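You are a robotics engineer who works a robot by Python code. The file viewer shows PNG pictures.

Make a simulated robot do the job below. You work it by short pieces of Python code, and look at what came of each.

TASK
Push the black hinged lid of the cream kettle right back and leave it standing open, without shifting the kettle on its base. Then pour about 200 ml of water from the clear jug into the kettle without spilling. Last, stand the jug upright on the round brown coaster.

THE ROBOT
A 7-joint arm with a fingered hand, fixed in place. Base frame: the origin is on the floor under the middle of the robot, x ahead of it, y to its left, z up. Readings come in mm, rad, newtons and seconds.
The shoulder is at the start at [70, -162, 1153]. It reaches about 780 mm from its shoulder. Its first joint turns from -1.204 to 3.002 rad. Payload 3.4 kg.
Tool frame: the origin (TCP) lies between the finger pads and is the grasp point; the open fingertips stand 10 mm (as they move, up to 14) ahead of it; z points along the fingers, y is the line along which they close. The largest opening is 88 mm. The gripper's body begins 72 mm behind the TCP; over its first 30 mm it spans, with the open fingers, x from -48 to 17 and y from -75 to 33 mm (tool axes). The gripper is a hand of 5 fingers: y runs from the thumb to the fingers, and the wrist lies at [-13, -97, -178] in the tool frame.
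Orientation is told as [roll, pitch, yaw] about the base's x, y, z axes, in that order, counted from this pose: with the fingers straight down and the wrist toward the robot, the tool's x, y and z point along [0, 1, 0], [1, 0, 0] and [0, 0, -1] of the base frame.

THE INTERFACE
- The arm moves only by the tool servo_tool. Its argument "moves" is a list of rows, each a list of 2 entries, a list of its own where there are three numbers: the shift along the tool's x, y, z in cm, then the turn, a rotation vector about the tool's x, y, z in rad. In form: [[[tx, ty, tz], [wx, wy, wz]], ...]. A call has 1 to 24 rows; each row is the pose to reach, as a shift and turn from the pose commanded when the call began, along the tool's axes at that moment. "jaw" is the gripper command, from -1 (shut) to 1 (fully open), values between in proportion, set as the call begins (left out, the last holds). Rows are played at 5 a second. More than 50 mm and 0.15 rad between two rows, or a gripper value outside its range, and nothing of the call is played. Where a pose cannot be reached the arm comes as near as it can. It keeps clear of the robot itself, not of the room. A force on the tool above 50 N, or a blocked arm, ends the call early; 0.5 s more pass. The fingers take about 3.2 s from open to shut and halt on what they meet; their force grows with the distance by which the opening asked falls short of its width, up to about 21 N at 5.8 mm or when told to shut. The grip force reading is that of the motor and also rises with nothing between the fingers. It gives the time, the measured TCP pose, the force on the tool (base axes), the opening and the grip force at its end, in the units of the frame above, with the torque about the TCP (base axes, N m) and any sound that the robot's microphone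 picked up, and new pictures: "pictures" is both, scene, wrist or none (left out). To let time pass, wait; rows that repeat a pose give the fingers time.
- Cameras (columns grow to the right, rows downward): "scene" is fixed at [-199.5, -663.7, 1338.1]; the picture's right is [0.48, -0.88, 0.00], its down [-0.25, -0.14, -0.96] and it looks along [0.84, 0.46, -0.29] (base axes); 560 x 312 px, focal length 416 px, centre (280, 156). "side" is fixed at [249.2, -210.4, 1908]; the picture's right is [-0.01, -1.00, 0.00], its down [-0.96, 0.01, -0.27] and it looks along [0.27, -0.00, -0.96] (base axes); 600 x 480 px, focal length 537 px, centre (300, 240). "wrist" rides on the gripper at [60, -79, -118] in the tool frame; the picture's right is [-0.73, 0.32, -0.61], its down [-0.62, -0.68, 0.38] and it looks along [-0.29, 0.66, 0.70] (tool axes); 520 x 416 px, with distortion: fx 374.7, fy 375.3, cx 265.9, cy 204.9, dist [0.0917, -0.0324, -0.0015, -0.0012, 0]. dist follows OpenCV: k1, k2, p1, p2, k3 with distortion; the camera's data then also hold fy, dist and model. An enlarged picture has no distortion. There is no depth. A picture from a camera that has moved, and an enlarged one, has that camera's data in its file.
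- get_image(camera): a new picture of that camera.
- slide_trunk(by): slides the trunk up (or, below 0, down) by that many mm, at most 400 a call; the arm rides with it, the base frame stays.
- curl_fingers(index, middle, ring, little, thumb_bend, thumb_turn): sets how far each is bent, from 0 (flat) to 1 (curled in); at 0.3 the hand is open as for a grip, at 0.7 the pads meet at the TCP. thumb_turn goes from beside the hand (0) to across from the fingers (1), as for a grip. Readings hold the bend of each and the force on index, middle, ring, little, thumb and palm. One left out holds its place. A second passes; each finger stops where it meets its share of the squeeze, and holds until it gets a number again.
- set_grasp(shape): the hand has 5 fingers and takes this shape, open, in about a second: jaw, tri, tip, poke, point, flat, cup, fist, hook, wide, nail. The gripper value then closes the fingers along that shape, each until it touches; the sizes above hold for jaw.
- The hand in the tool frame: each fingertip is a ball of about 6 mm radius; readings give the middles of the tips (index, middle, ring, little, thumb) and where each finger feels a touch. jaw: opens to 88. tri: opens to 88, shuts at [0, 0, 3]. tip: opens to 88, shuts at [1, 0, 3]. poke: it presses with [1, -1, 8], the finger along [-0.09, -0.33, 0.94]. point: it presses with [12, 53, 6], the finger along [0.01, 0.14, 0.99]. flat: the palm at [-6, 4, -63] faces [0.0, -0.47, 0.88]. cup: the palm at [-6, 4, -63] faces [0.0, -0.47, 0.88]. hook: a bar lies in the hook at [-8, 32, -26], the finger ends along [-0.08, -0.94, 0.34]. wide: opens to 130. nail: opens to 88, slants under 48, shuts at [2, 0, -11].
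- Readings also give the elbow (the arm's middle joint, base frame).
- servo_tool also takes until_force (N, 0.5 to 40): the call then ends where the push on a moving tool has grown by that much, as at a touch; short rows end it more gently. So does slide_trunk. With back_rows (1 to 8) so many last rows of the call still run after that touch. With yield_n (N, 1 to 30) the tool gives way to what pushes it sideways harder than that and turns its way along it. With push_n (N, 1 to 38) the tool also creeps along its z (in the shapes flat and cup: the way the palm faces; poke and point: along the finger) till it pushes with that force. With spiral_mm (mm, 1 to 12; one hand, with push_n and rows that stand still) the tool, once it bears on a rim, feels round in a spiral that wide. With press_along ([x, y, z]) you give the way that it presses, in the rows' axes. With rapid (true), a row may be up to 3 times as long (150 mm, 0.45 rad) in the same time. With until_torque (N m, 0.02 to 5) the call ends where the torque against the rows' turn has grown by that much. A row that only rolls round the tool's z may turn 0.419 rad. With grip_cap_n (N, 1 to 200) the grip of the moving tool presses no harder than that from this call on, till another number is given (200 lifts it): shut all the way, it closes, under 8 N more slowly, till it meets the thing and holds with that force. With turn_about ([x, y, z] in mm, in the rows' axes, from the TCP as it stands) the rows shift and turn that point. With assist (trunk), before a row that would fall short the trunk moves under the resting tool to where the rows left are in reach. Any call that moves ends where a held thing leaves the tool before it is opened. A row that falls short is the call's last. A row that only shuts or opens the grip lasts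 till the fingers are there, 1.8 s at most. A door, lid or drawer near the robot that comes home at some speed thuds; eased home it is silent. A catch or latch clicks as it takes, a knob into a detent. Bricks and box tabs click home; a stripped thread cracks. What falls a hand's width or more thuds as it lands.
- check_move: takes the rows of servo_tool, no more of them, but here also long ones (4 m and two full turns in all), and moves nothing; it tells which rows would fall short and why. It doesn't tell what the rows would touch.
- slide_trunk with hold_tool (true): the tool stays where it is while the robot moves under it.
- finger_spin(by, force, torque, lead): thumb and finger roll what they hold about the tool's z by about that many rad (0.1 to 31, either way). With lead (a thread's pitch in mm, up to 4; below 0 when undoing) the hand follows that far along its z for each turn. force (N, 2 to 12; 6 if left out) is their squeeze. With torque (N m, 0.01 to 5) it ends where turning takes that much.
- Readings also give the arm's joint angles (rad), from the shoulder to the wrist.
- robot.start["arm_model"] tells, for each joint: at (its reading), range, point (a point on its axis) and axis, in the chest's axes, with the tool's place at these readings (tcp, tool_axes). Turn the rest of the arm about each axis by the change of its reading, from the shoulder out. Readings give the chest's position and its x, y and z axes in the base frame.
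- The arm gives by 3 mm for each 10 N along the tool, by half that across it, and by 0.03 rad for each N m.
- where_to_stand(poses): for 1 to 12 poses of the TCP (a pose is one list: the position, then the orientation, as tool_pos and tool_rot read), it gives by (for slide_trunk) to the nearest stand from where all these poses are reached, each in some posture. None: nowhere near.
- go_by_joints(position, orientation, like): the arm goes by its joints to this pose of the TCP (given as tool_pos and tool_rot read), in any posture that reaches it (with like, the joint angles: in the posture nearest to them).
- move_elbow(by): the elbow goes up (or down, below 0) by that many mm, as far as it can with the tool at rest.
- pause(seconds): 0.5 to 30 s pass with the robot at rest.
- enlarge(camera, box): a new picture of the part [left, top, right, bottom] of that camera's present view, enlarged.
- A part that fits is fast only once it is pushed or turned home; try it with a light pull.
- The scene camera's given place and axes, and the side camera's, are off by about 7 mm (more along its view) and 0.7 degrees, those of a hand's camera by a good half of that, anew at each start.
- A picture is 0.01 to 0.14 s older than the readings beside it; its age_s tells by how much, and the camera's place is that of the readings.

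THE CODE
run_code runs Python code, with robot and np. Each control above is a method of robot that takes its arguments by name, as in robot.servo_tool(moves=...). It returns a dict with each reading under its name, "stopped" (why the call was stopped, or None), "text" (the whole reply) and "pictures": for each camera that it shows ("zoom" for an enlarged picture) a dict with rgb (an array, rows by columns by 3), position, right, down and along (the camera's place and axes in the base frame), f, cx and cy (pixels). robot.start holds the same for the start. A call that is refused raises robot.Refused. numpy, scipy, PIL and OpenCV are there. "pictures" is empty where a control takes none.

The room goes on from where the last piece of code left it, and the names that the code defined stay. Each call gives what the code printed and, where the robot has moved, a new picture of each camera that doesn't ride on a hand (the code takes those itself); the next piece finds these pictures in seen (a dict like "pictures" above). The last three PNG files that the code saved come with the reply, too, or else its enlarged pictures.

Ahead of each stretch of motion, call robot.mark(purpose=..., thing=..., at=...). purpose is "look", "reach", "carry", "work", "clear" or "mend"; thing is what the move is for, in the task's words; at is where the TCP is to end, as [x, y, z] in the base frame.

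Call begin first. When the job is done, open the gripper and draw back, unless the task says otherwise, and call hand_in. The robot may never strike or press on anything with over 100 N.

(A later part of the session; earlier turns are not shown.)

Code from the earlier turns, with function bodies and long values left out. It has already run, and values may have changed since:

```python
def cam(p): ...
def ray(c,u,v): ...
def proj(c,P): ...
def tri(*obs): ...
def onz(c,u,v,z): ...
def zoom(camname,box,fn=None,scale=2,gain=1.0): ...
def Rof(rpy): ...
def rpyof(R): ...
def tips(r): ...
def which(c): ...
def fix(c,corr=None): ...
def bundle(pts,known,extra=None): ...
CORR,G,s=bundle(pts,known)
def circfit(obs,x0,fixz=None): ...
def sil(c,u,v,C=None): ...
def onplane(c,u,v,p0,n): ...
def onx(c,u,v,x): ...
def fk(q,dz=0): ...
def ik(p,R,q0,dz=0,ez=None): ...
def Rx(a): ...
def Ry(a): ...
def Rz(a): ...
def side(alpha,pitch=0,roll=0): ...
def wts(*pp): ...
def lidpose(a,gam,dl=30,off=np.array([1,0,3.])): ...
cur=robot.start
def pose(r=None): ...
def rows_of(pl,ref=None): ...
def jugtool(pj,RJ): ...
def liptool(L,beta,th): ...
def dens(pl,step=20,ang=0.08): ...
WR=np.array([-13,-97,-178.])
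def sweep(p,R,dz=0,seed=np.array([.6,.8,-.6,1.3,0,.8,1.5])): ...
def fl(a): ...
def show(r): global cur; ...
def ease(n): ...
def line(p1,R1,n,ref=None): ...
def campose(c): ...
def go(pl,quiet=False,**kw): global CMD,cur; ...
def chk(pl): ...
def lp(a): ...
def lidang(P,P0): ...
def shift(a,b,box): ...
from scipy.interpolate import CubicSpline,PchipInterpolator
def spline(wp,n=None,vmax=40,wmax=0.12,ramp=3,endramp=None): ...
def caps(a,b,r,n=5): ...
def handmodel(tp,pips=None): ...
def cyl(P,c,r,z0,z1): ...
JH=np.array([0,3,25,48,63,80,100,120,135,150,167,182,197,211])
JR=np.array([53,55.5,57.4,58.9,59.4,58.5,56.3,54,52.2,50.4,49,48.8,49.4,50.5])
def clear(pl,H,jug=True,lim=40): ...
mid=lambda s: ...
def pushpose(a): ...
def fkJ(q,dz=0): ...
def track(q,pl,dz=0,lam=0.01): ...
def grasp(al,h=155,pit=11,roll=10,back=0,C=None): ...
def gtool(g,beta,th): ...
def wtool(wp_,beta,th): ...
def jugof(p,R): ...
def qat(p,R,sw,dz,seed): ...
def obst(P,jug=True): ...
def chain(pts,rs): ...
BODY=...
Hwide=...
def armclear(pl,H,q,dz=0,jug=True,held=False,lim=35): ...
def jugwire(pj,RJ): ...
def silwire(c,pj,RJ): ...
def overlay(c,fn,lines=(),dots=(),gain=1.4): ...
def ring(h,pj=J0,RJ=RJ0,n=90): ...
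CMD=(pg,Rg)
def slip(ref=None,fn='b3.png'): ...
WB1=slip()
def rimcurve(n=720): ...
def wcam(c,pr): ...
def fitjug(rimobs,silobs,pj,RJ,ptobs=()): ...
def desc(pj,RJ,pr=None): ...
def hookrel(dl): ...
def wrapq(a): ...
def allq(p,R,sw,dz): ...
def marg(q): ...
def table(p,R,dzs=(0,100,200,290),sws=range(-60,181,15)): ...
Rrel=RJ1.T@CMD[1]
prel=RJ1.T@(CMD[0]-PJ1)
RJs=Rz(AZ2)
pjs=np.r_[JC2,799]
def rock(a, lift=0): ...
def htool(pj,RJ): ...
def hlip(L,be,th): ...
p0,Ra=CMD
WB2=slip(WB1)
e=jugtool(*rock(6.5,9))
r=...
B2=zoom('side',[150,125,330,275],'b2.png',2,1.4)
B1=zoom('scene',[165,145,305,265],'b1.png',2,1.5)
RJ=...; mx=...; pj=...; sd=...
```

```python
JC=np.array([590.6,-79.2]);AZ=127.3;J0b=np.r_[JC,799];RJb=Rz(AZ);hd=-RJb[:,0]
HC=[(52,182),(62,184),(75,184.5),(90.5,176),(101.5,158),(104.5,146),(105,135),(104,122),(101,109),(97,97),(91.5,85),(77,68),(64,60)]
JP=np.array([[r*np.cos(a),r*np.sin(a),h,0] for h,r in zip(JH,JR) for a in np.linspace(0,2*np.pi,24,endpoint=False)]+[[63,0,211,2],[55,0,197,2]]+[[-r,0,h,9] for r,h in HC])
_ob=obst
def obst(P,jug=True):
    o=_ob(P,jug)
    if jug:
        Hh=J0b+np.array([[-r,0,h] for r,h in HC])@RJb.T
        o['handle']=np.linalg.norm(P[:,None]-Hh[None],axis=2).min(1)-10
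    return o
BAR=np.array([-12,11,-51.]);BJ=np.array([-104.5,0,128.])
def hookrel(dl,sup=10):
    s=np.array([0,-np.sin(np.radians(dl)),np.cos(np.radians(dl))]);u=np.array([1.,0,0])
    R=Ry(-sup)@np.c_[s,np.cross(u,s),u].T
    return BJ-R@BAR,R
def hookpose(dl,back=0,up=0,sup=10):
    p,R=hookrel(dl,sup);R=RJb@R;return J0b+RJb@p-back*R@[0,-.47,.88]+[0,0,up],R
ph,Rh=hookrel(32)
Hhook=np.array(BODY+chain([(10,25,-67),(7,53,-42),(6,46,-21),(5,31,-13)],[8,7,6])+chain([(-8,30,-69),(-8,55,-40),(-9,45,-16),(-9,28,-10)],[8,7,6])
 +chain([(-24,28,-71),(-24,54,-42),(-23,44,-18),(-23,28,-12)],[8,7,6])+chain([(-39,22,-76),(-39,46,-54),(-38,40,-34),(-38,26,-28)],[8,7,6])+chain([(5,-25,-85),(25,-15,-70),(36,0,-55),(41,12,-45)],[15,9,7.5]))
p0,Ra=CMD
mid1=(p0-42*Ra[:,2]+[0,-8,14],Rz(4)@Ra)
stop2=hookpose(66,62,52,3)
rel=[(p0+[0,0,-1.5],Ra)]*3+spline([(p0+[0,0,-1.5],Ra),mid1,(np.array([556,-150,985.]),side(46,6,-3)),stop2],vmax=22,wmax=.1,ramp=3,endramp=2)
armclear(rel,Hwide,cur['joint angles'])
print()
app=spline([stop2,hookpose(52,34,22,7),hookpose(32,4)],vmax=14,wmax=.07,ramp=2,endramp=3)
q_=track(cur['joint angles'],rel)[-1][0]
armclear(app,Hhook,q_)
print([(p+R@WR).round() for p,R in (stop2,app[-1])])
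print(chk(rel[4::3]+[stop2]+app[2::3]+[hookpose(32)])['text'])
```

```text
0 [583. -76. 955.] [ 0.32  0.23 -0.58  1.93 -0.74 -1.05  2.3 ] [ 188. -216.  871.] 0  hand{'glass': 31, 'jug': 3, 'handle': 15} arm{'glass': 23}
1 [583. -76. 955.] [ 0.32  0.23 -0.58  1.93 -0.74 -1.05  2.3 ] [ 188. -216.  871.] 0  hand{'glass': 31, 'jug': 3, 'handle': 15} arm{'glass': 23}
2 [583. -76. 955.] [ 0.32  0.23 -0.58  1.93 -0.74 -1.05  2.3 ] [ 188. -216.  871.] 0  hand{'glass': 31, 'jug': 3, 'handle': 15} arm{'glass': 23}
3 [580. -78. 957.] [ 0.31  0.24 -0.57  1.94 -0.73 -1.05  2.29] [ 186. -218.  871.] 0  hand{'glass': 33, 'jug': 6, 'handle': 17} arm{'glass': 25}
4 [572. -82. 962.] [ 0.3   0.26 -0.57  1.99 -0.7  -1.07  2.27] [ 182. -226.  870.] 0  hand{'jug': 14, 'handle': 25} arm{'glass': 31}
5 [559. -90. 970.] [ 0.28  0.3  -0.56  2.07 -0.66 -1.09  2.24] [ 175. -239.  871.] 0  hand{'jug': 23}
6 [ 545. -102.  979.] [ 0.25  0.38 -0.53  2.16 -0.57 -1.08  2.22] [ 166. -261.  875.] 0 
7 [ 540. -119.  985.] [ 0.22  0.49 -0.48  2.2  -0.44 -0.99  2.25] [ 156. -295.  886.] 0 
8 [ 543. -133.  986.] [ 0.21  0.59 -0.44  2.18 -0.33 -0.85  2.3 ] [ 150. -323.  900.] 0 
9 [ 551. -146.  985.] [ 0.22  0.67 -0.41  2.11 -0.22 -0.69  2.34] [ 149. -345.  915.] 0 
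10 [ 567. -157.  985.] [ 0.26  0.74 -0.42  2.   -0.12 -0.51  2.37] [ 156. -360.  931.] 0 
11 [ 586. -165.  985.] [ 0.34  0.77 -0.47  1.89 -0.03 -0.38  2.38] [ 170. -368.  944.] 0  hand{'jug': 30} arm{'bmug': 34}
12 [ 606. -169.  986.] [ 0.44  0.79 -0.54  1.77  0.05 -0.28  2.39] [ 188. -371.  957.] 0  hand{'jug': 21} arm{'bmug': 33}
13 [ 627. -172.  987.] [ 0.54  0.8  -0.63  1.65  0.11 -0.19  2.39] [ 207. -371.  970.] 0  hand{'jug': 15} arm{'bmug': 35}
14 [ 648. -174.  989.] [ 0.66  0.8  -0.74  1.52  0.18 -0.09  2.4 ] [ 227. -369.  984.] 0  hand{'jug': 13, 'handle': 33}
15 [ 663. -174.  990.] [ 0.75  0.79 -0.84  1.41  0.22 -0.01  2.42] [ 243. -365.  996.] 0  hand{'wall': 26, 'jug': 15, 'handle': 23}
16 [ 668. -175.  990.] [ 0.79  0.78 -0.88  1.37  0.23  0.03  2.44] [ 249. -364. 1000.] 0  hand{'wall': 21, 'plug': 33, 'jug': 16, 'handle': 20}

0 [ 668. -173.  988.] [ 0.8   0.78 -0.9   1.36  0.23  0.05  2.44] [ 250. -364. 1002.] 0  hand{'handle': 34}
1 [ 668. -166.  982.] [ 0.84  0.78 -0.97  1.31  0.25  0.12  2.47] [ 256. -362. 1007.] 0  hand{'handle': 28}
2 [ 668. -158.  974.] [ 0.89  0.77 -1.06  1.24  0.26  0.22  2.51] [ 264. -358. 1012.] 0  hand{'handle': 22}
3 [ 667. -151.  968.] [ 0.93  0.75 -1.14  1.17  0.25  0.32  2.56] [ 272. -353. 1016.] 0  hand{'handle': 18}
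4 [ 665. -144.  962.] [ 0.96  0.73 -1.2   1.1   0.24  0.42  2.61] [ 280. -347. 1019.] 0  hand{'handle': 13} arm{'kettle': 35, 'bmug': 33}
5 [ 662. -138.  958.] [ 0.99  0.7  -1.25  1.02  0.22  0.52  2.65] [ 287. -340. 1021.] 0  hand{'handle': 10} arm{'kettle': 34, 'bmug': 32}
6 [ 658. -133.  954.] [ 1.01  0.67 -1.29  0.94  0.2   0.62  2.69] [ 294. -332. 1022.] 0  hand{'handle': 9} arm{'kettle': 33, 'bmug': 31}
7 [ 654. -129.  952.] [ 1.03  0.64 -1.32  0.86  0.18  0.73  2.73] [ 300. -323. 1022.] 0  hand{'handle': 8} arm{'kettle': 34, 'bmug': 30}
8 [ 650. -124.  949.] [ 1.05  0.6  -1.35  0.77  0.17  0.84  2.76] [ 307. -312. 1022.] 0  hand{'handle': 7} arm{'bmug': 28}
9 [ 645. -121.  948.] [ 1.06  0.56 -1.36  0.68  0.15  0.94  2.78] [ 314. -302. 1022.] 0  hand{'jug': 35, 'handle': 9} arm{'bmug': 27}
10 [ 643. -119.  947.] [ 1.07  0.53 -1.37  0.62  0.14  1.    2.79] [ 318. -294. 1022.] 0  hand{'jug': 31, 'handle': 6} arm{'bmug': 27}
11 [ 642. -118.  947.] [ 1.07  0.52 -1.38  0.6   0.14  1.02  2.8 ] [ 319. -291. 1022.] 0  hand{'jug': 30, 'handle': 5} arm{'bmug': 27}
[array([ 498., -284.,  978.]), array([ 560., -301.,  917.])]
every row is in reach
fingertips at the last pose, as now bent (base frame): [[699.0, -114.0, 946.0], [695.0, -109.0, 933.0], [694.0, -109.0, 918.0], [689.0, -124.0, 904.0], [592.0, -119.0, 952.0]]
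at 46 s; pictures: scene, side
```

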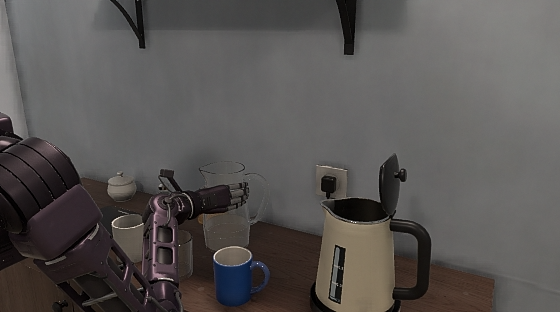

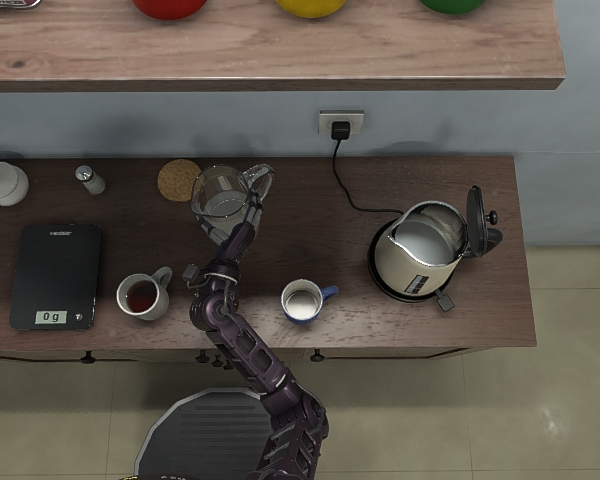

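```python
def hw(wp_,be,th):
    R=Rz(be)@Ry(th)@Rh;return np.array(wp_,float)-R@WR,R
def sh(pl,dz): return [(p-[0,0,dz],R) for p,R in pl]
q_h=track(q_,app)[-1][0]
prel_s,Rrel_s=prel,Rrel
prel,Rrel=ph,Rh
for DZ in (220,280):
    g=hookpose(32);g=(g[0]+[0,0,DZ],g[1])
    LP=[484,-421,1050]
    ca=[g,hw([470,-270,1160],100,12),hw([385,-260,1185],65,30),hw([330,-285,1200],35,48),hlip([484,-421,1075],22,62),hlip(LP,20,72),hlip(LP,20,86),hlip(LP,20,95)]
    print(DZ,[(p+R@WR).round().tolist() for p,R in ca[-4:]]);armclear(ca,Hhook,q_h,dz=DZ,jug=False,held=True)
    print(chk([rel[6],rel[10],stop2,hookpose(32)]+sh(ca[1:]+ca[-2:1:-1],DZ)+[htool(np.array([688,42,804.]),Rz(95))])['text'])
prel,Rrel=prel_s,Rrel_s
```

```text
220 [[253.0, -343.0, 1223.0], [283.0, -325.0, 1228.0], [327.0, -309.0, 1261.0], [360.0, -297.0, 1275.0]]
0 [ 640. -115. 1167.] [ 1.06  0.54 -1.37  0.65  0.14  0.99  2.79] [ 317. -296. 1241.] 0 
1 [ 627. -141. 1170.] [ 0.67  0.79 -0.87  1.45  0.25  0.11  2.27] [ 229. -365. 1201.] 0 
2 [ 586. -246. 1163.] [ 0.18  0.66 -0.25  1.9  -0.21 -0.64  2.13] [ 142. -346. 1134.] 0 
3 [ 502. -380. 1149.] [-0.04  0.73 -0.06  2.1  -0.41 -1.18  2.07] [  88. -367. 1141.] 0  JUG{'kettle': -25}
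4 [ 385. -480. 1153.] [-0.51  0.87  0.36  2.26 -0.29 -1.35  2.  ] [  -0. -403. 1192.] 0  JUG{'lid': 11}
5 [ 398. -471. 1147.] [-0.19  0.54  0.36  2.23 -0.38 -1.39  1.42] [  48. -328. 1112.] 0  JUG{'lid': 10}
6 [ 422. -462. 1168.] [ 0.17  0.24  0.43  2.18 -0.56 -1.41  0.78] [ 145. -245. 1084.] 0  JUG{'lid': 11}
7 [ 440. -456. 1177.] [ 0.32  0.14  0.42  2.1  -0.7  -1.41  0.54] [ 191. -216. 1092.] 0  JUG{'lid': 12}
every row is in reach
fingertips at the last pose, as now bent (base frame): [[761.0, -45.0, 951.0], [761.0, -39.0, 938.0], [760.0, -39.0, 923.0], [748.0, -48.0, 909.0], [668.0, 8.0, 957.0]]
280 [[253.0, -343.0, 1223.0], [283.0, -325.0, 1228.0], [327.0, -309.0, 1261.0], [360.0, -297.0, 1275.0]]
0 [ 640. -115. 1227.] [ 1.06  0.54 -1.37  0.65  0.14  0.99  2.79] [ 317. -296. 1301.] 0 
1 [ 627. -141. 1170.] [ 0.61  0.69 -0.88  1.25  0.29  0.27  2.15] [ 230. -342. 1237.] 0 
2 [ 586. -246. 1163.] [ 0.1   0.41 -0.07  1.74 -0.16 -0.41  1.82] [ 126. -283. 1153.] 0 
3 [ 502. -380. 1149.] [-0.07  0.3   0.2   1.95 -0.52 -0.82  1.75] [  77. -258. 1138.] 0  JUG{'kettle': -25}
4 [ 385. -480. 1153.] [-0.34  0.41  0.43  2.12 -0.44 -1.02  1.65] [   2. -297. 1162.] 0  JUG{'lid': 11}
5 [ 398. -471. 1147.] [-0.24  0.44  0.32  2.09 -0.51 -1.2   1.53] [  31. -302. 1159.] 0  JUG{'lid': 10}
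6 [ 422. -462. 1168.] [-0.03  0.41  0.26  2.07 -0.55 -1.39  1.17] [  90. -292. 1152.] 0  JUG{'lid': 11}
7 [ 440. -456. 1177.] [ 0.13  0.31  0.26  2.01 -0.66 -1.41  0.9 ] [ 134. -261. 1146.] 0  JUG{'lid': 12}
every row is in reach
fingertips at the last pose, as now bent (base frame): [[761.0, -45.0, 951.0], [761.0, -39.0, 938.0], [760.0, -39.0, 923.0], [748.0, -48.0, 909.0], [668.0, 8.0, 957.0]]
at 46 s; pictures: scene, side
```

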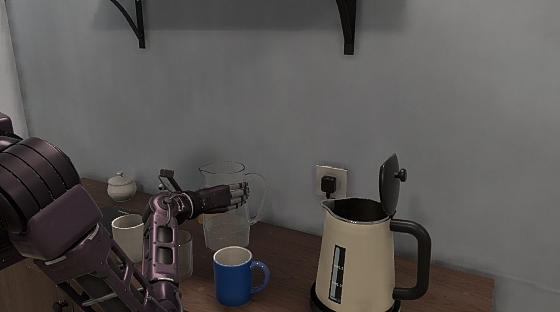

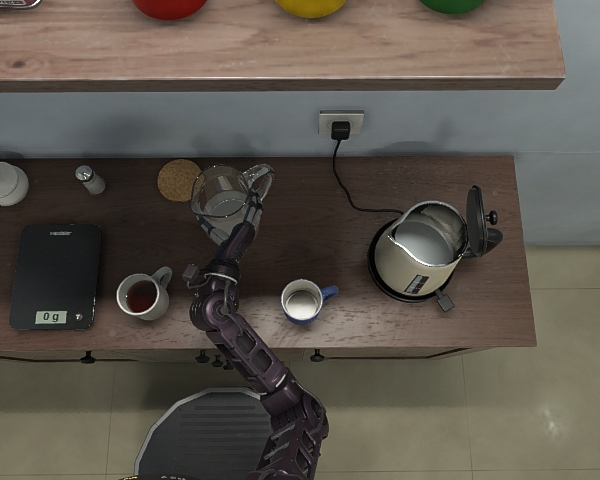

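```python
CMD=(CMD[0]+np.array([-0.5,0,0.8]),CMD[1]);p0,Ra=CMD
stop2=hookpose(66,68,52,3)
b=(p0+[0,0,-1.5],Ra)
rel=[b]*4+spline([b,mid1,(np.array([556,-153,987.]),side(46,6,-3)),stop2],vmax=22,wmax=.1,ramp=3,endramp=2)
robot.mark(purpose='reach',thing='clear jug',at=fl(hookpose(32)[0]))
r=go(rel,jaw=1,quiet=True)
if r['stopped'] is None: r=robot.set_grasp(shape='hook')
show(r)
B2=zoom('side',[180,125,380,285],'b2.png',2,1.4)
B1=zoom('scene',[190,140,350,265],'b1.png',2,1.5)
B3=zoom('wrist',[0,0,520,416],'b3.png',2,1.4)
```

```text
meas-cmd [-2.8  0.5  0.2] [-0.     0.002  0.   ]
stopped None
clock 52.1
tool_pos [666.0, -180.2, 990.2]
tool_rot [1.588, 0.049, -0.498]
force [0.1, -0.4, -0.6]
wrist_torque [-0.04, -0.03, 0.03]
opening 40.1
grip_force 0.0
finger forces [0.0, 0.1, 0.1, 0.0, 0.0, 0.0]
fingertips [[7.6, 30.2, -12.1], [-9.0, 33.9, -7.2], [-23.4, 30.2, -12.4], [-40.3, 21.6, -24.6], [41.0, 42.5, -36.0]]
bend [0.54, 0.48, 0.53, 0.63, 0.76, 0.13]
joint angles [0.792, 0.801, -0.887, 1.384, 0.3, 0.026, 2.375]
elbow [243.2, -368.2, 1004.2]
chest position [1.5, -1.8, 1153.0]
at 52 s; pictures: scene, side, b2.png, b1.png, b3.png
```

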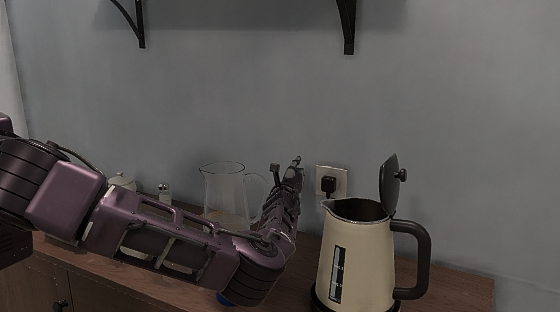

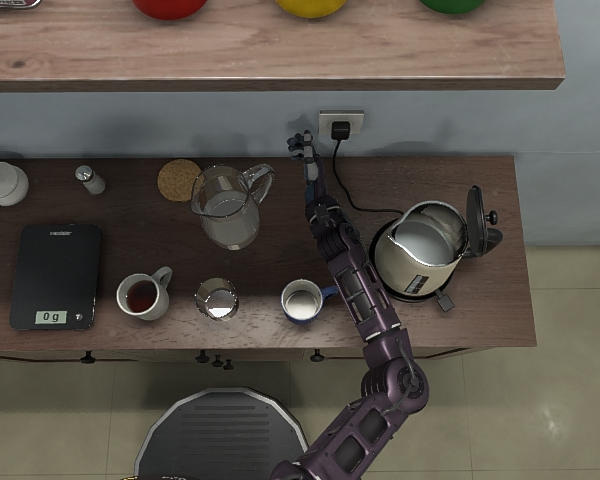

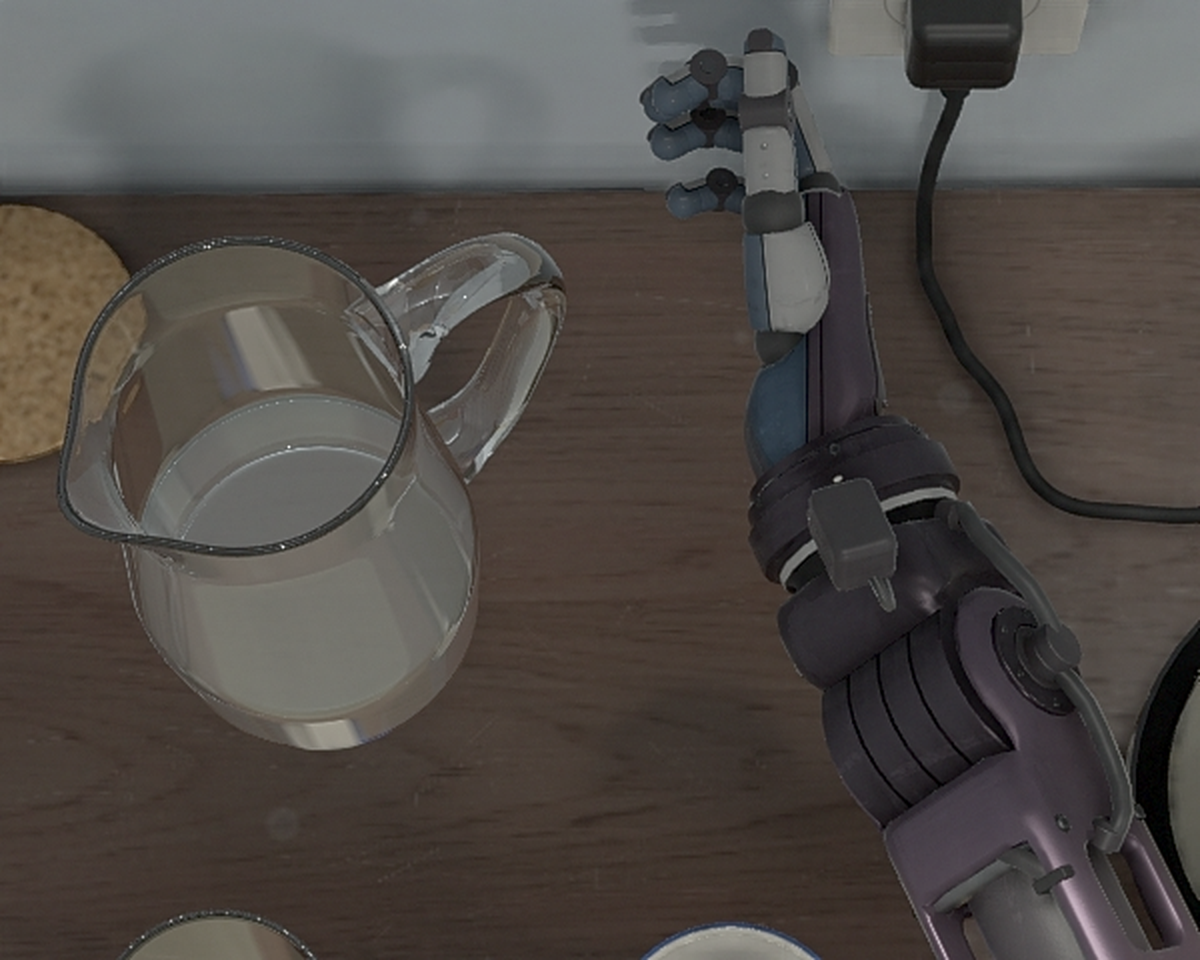

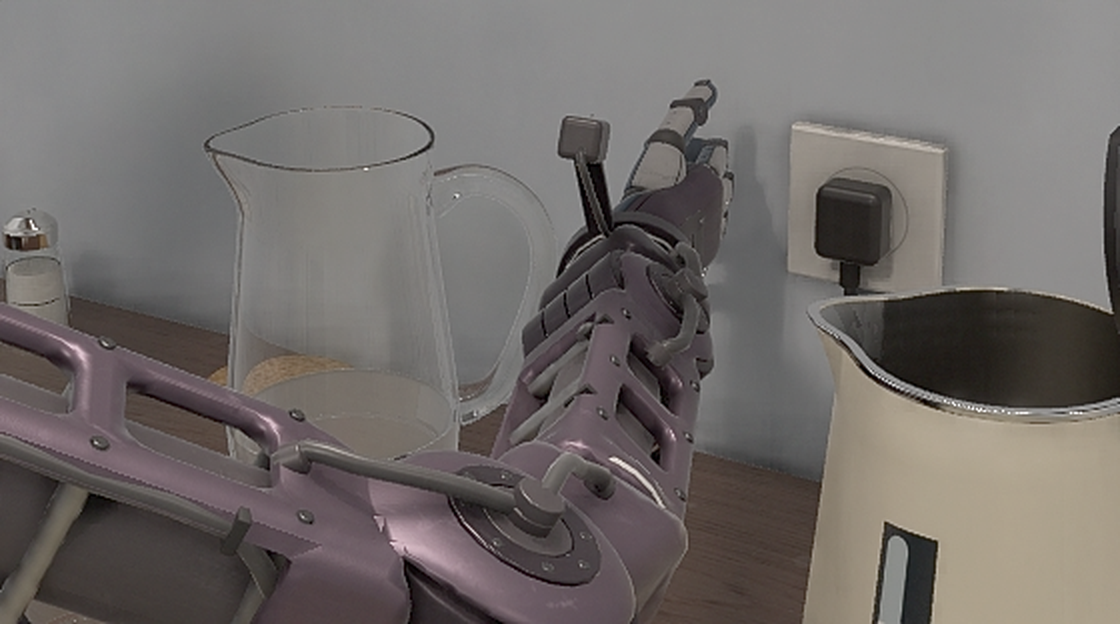

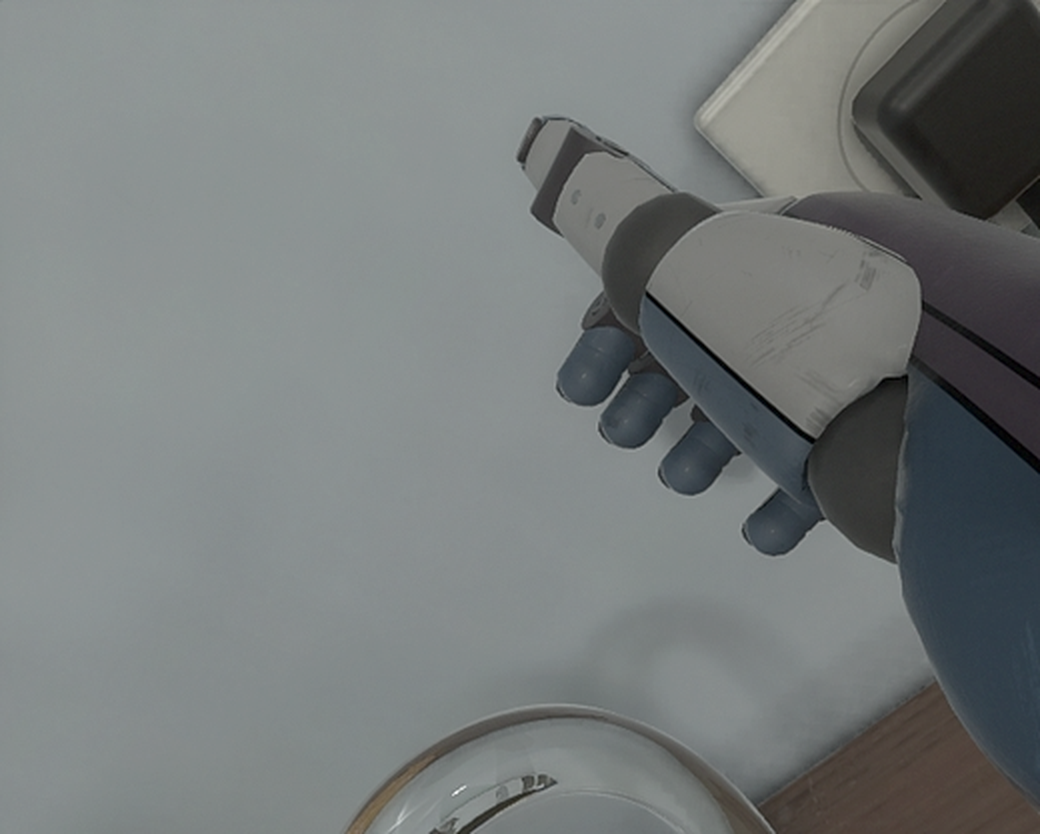

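```python
pj,RJ,mx,sd=fitjug([(B2,[(75,390),(95,335),(140,278),(200,247),(250,240),(320,257),(380,305),(407,375),(398,450),(355,510),(285,546),(220,550),(150,541),(100,535),(68,510),(66,460)]),
 (B1,[(235,130),(280,113),(340,106),(400,114),(431,135),(410,156),(360,168),(300,170),(250,163),(218,153)])],
 [(B1,[(242,230),(238,290),(232,350),(227,410),(435,230),(443,290),(453,350),(459,420)])],J0b,RJb)
print(mx,sd);cur['touch']=None;desc(pj,RJ);print(np.degrees(np.arctan2(RJ[1,0],RJ[0,0])))
def handlewire(pj,RJ):
    c=np.array(HC);t=np.r_[0,np.cumsum(np.linalg.norm(np.diff(c,axis=0),axis=1))];c=CubicSpline(t,c)(np.linspace(0,t[-1],40))
    return [pj+np.c_[-c[:,0],0*c[:,0],c[:,1]]@RJ.T]
print(campose(B3)[0],CMD[0])
me=(CMD[0]+[-1,0,0],CMD[1])
overlay(B2,'o2.png',jugwire(J0b,RJb)+handlewire(J0b,RJb),list(me[0]+np.array(cur['fingertips'])@me[1].T))
overlay(wcam(B3,me),'o3.png',handlewire(J0b,RJb),list(me[0]+np.array(cur['fingertips'])@me[1].T)+[G['sockTL']])
overlay(B1,'o1.png',jugwire(J0b,RJb)+handlewire(J0b,RJb),list(me[0]+np.array(cur['fingertips'])@me[1].T))
```

```text
3.2040851185431904 0.8240923126376851
base [592.3 -79.8 799.1] tilt 0.6 toward 154.7 lip [ 551.3  -28.2 1010.5] lowest 798.6 side-roll -0.3
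 in tool: grip pt [ -42.3 -114.9   50.9] axis [ 0.998 -0.058  0.021] spout [-0.061 -0.914  0.401]
127.58582377009246
[ 666.48  -182.876  990.274] [ 668.427 -180.621  989.793]
at 52 s; pictures: o2.png, o3.png, o1.png
```

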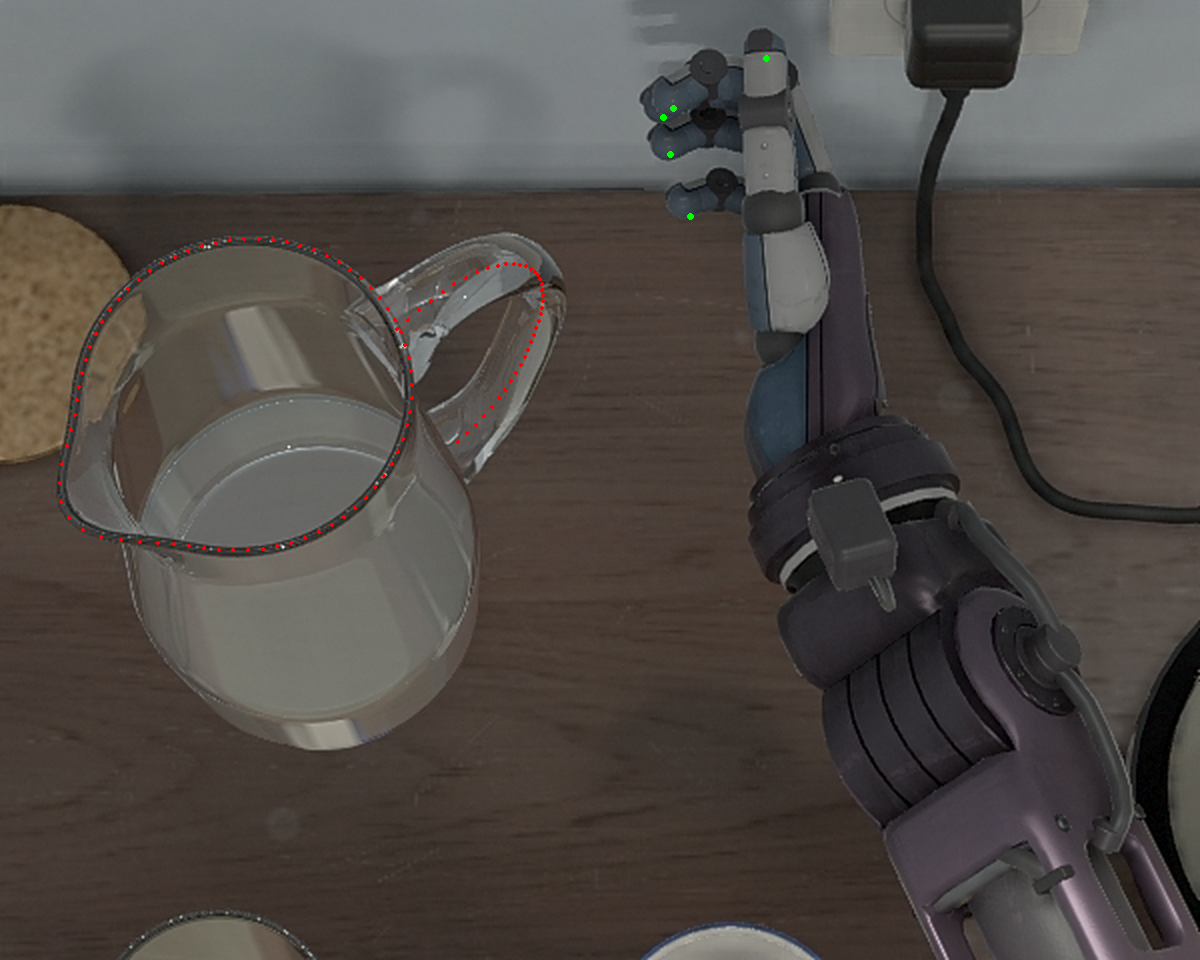

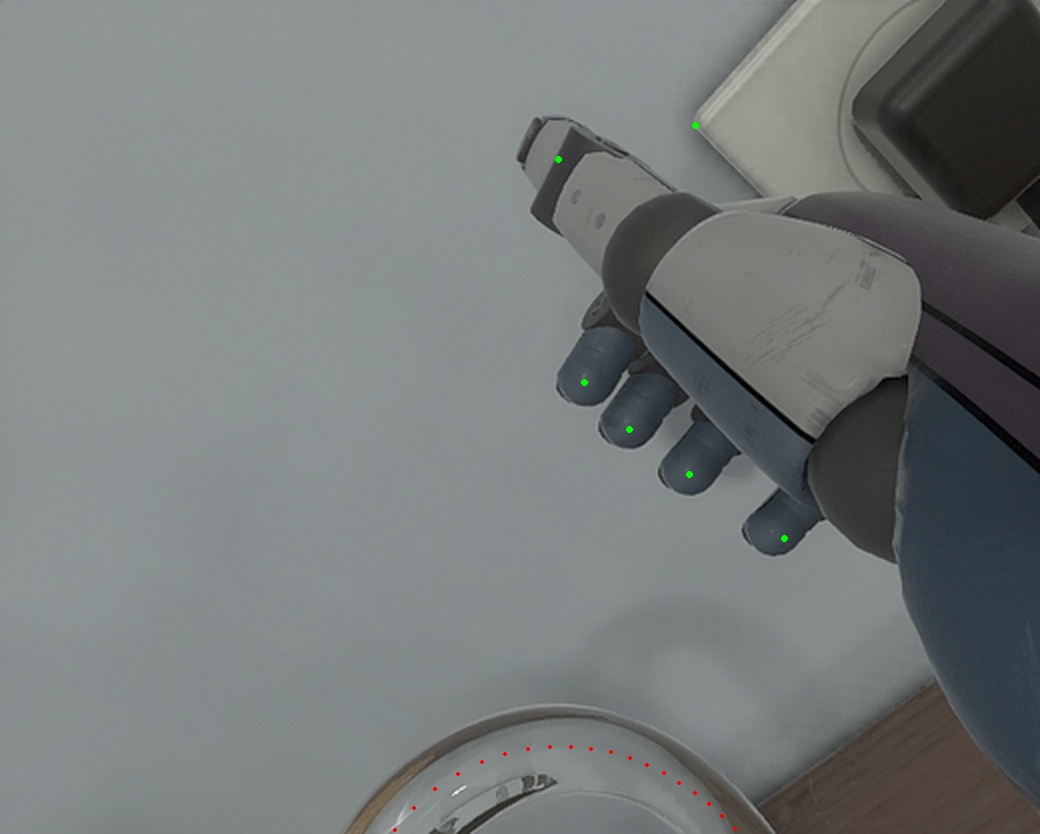

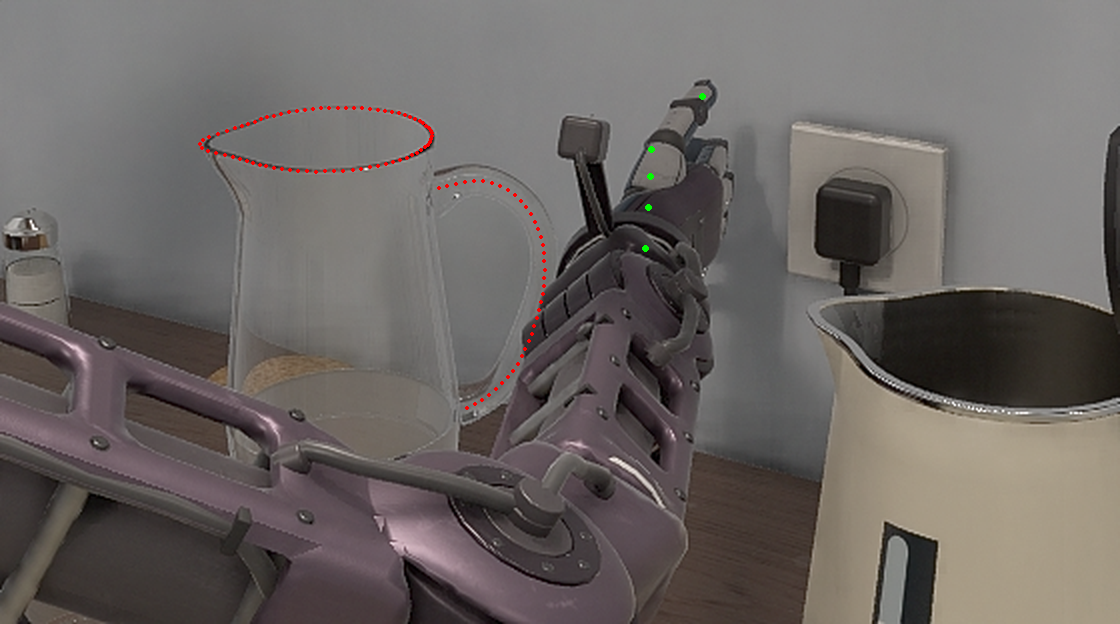

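```python
CMD=(me[0]+np.array([2.5,1.3,1.0]),me[1])
Hhook=np.array(BODY+chain([(10,25,-67),(8,52,-41),(8,44,-19),(7.6,30,-12)],[8,7,6])+chain([(-8,30,-69),(-8,55,-40),(-9,48,-15),(-9,34,-7)],[8,7,6])
 +chain([(-24,28,-71),(-24,54,-42),(-23,45,-18),(-23,30,-12)],[8,7,6])+chain([(-39,22,-76),(-39,43,-50),(-40,35,-30),(-40,21.6,-24.6)],[8,7,6])+chain([(15,-22,-80),(33,2,-59),(41,28,-45),(41,42.5,-36)],[13,9,7.5]))
app=spline([CMD,hookpose(52,36,22,7),hookpose(32,5)],vmax=12,wmax=.06,ramp=2,endramp=4)
armclear(app,Hhook,cur['joint angles'],lim=25)
r=go(app)
B2=zoom('side',[215,135,335,255],'b2.png',2,1.4)
B3=zoom('wrist',[130,100,460,364],'b3.png',2,1.5)
B1=zoom('scene',[200,150,330,250],'b1.png',2,1.5)
```

```text
0 [ 670. -177.  989.] [ 0.81  0.79 -0.92  1.35  0.31  0.06  2.39] [ 251. -366. 1005.] 0 
1 [ 670. -172.  984.] [ 0.85  0.79 -0.99  1.31  0.32  0.12  2.41] [ 256. -364. 1010.] 0 
2 [ 669. -164.  977.] [ 0.89  0.78 -1.07  1.25  0.32  0.21  2.45] [ 263. -361. 1015.] 0  hand{'handle': 22}
3 [ 668. -157.  970.] [ 0.93  0.77 -1.14  1.19  0.32  0.29  2.5 ] [ 270. -357. 1019.] 0  hand{'handle': 16}
4 [ 667. -150.  965.] [ 0.97  0.75 -1.21  1.13  0.31  0.38  2.55] [ 277. -351. 1022.] 0  hand{'handle': 12}
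5 [ 665. -144.  960.] [ 0.99  0.72 -1.26  1.06  0.29  0.46  2.59] [ 283. -346. 1024.] 0  hand{'handle': 8}
6 [ 662. -139.  957.] [ 1.02  0.7  -1.3   1.    0.27  0.55  2.63] [ 290. -339. 1025.] 0  hand{'handle': 7}
7 [ 658. -135.  954.] [ 1.03  0.67 -1.34  0.93  0.26  0.64  2.67] [ 295. -332. 1026.] 0  hand{'handle': 6}
8 [ 655. -130.  952.] [ 1.05  0.64 -1.37  0.86  0.24  0.73  2.7 ] [ 301. -324. 1026.] 0  hand{'handle': 5}
9 [ 651. -126.  950.] [ 1.06  0.61 -1.39  0.78  0.22  0.82  2.73] [ 307. -315. 1026.] 0  hand{'handle': 5}
10 [ 647. -123.  948.] [ 1.07  0.57 -1.41  0.71  0.21  0.91  2.75] [ 313. -305. 1025.] 0  hand{'handle': 7}
11 [ 645. -121.  947.] [ 1.08  0.55 -1.42  0.64  0.2   0.98  2.77] [ 317. -297. 1024.] 0  hand{'handle': 4}
12 [ 643. -119.  947.] [ 1.08  0.53 -1.42  0.6   0.19  1.02  2.78] [ 320. -292. 1024.] 0  hand{'handle': 3}
13 [ 643. -119.  946.] [ 1.08  0.52 -1.43  0.59  0.19  1.03  2.78] [ 321. -290. 1024.] 0  hand{'handle': 2}
stopped None
clock 55.8
tool_pos [640.5, -121.8, 944.9]
tool_rot [1.716, 0.094, 0.098]
force [-0.3, 0.2, -0.6]
wrist_torque [0.0, 0.01, 0.01]
opening 40.1
grip_force 0.1
finger forces [0.0, 0.0, 0.0, 0.0, 0.0, 0.0]
fingertips [[7.7, 27.9, -14.2], [-9.2, 30.8, -8.0], [-24.2, 26.2, -12.7], [-39.3, 18.3, -25.5], [41.4, 40.1, -35.7]]
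bend [0.59, 0.53, 0.58, 0.67, 0.78, 0.14]
joint angles [1.08, 0.539, -1.428, 0.627, 0.192, 1.012, 2.773]
elbow [321.3, -296.9, 1023.9]
chest position [1.8, -1.6, 1153.0]
** joints allow a turn about the tool's z of [0.175, -0.175]
   meas-cmd [-2.2 -2.9 -1.6] [-0.003  0.002 -0.001]
at 56 s; pictures: scene, side, b2.png, b3.png, b1.png
```

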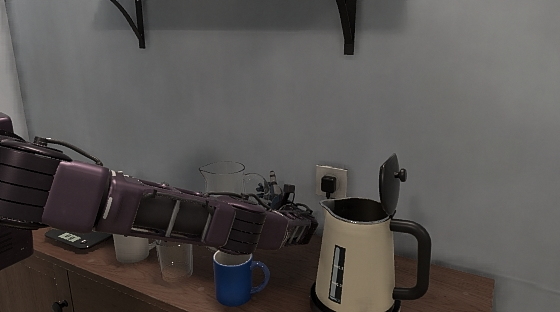

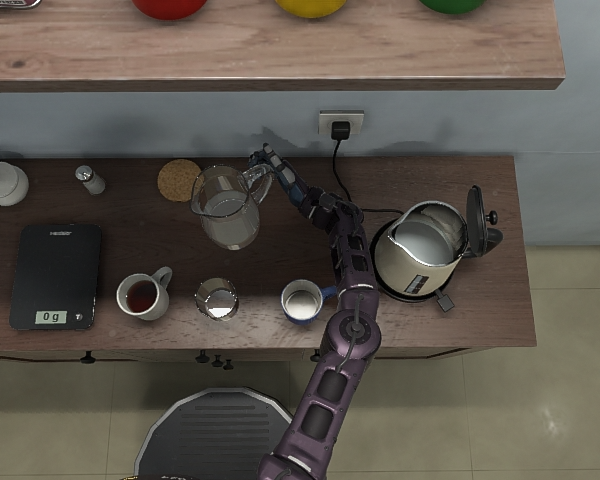

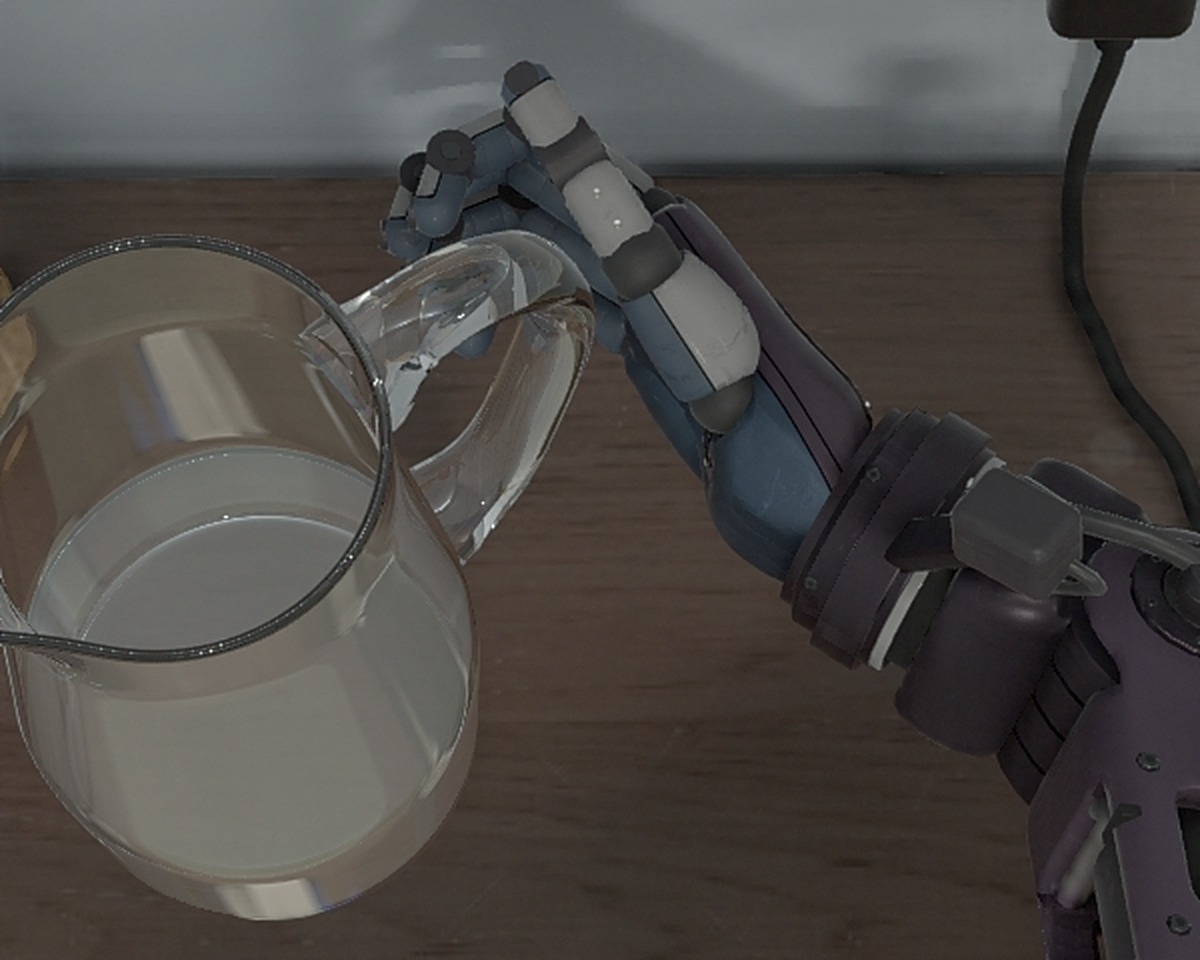

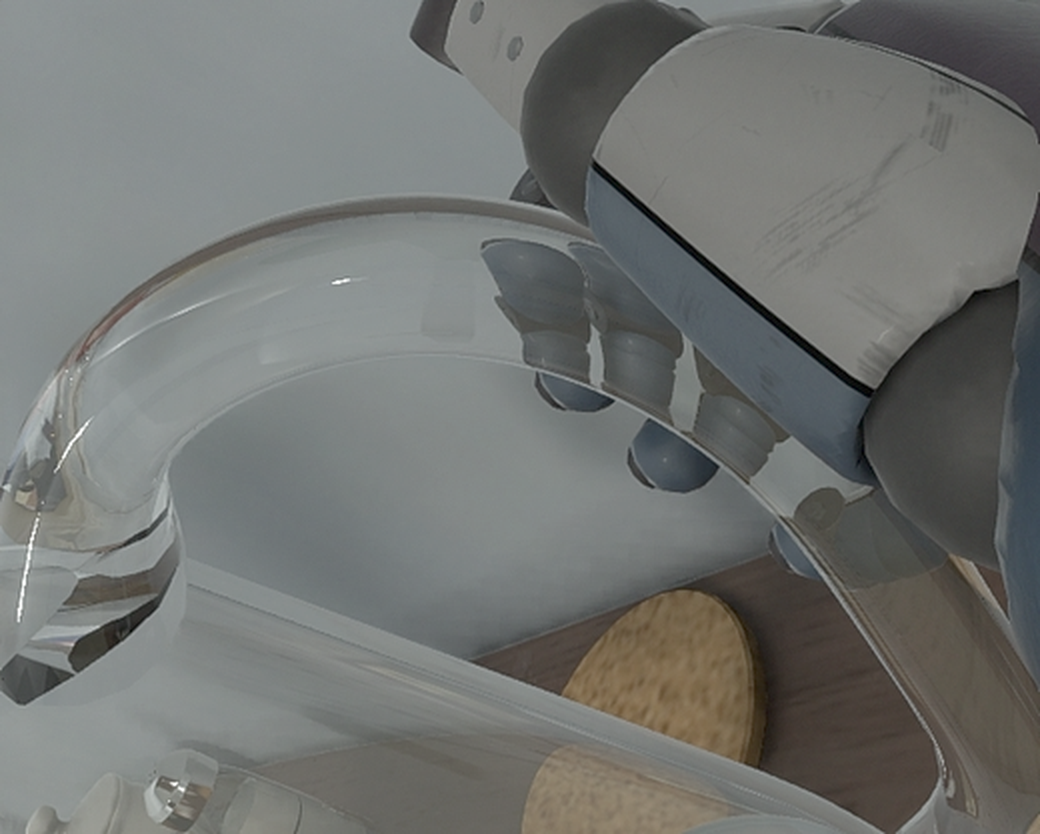

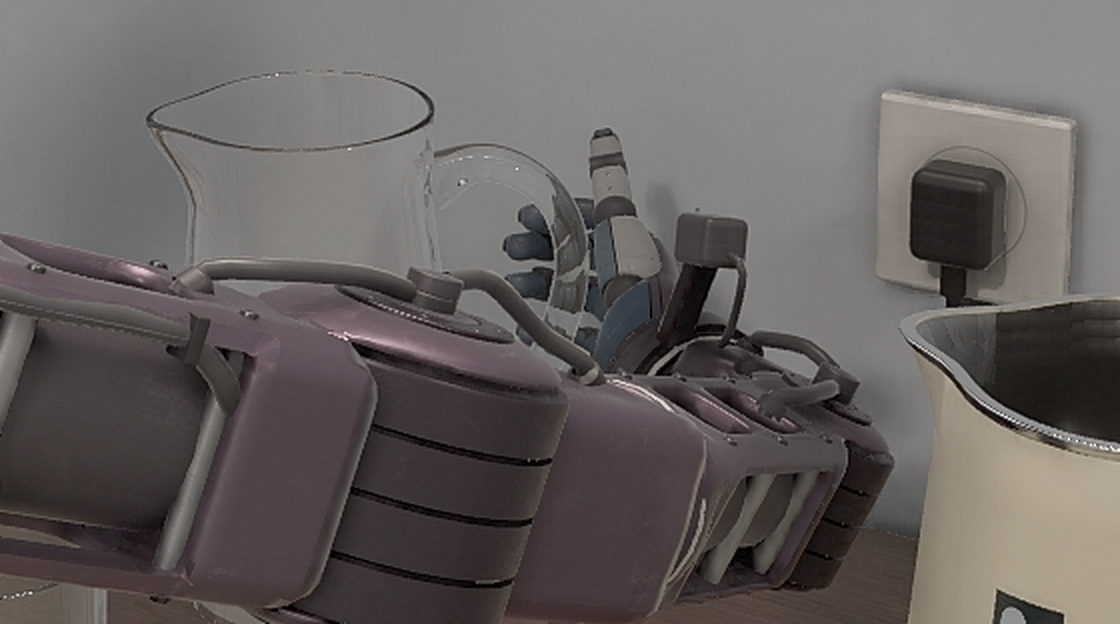

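```python
print((proj(fix(B2),CMD[0]+np.array(cur['fingertips'])@CMD[1].T)*2).round())
m0=pose()[0].copy();c0=CMD
pl=[hookpose(32,b) for b in (3.6,2.2,.8,-.6,-2,-3.2,-4.4)]
r=go(pl,until_force=1.2)
print('moved',(pose()[0]-m0)@(c0[1]@[0,-.47,.88]))
B2=zoom('side',[215,135,335,255],'b2.png',2,1.4)
B1=zoom('scene',[225,160,318,212],'b1.png',2,1.6)
```

```text
[[429. 213.]
 [399. 238.]
 [416. 284.]
 [466. 339.]
 [525.  93.]]
stopped stopped in row 7: the force on the tool changed by as much as was asked; the commanded pose now lies on the row's line, as far along as the tool got
clock 57.9
tool_pos [637.5, -115.4, 947.3]
tool_rot [1.715, 0.092, 0.098]
force [0.7, -1.4, 1.1]
wrist_torque [-0.05, -0.04, -0.01]
opening 40.1
grip_force 0.1
finger forces [0.1, 0.0, 0.0, 0.1, 1.5, 0.0]
fingertips [[7.7, 27.9, -14.2], [-9.2, 30.8, -8.0], [-24.2, 26.2, -12.7], [-39.3, 18.3, -25.5], [42.7, 41.2, -34.3]]
bend [0.59, 0.53, 0.58, 0.67, 0.72, 0.14]
joint angles [1.073, 0.567, -1.421, 0.709, 0.195, 0.958, 2.761]
elbow [314.6, -300.8, 1026.1]
chest position [1.5, -2.0, 1153.0]
** touch [None, None, None, None, [20.4, 3.5, -51.7]]
** joints allow a turn about the tool's z of [0.175, -0.349]
** stopped in row 7 the force on the tool changed by as much as was asked; the commanded pose now lies on the row's line, as far along as the tool got
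   meas-cmd [0. 0. 0.] [0. 0. 0.]
moved 7.288241821505151
at 58 s; pictures: scene, side, b2.png, b1.png
```

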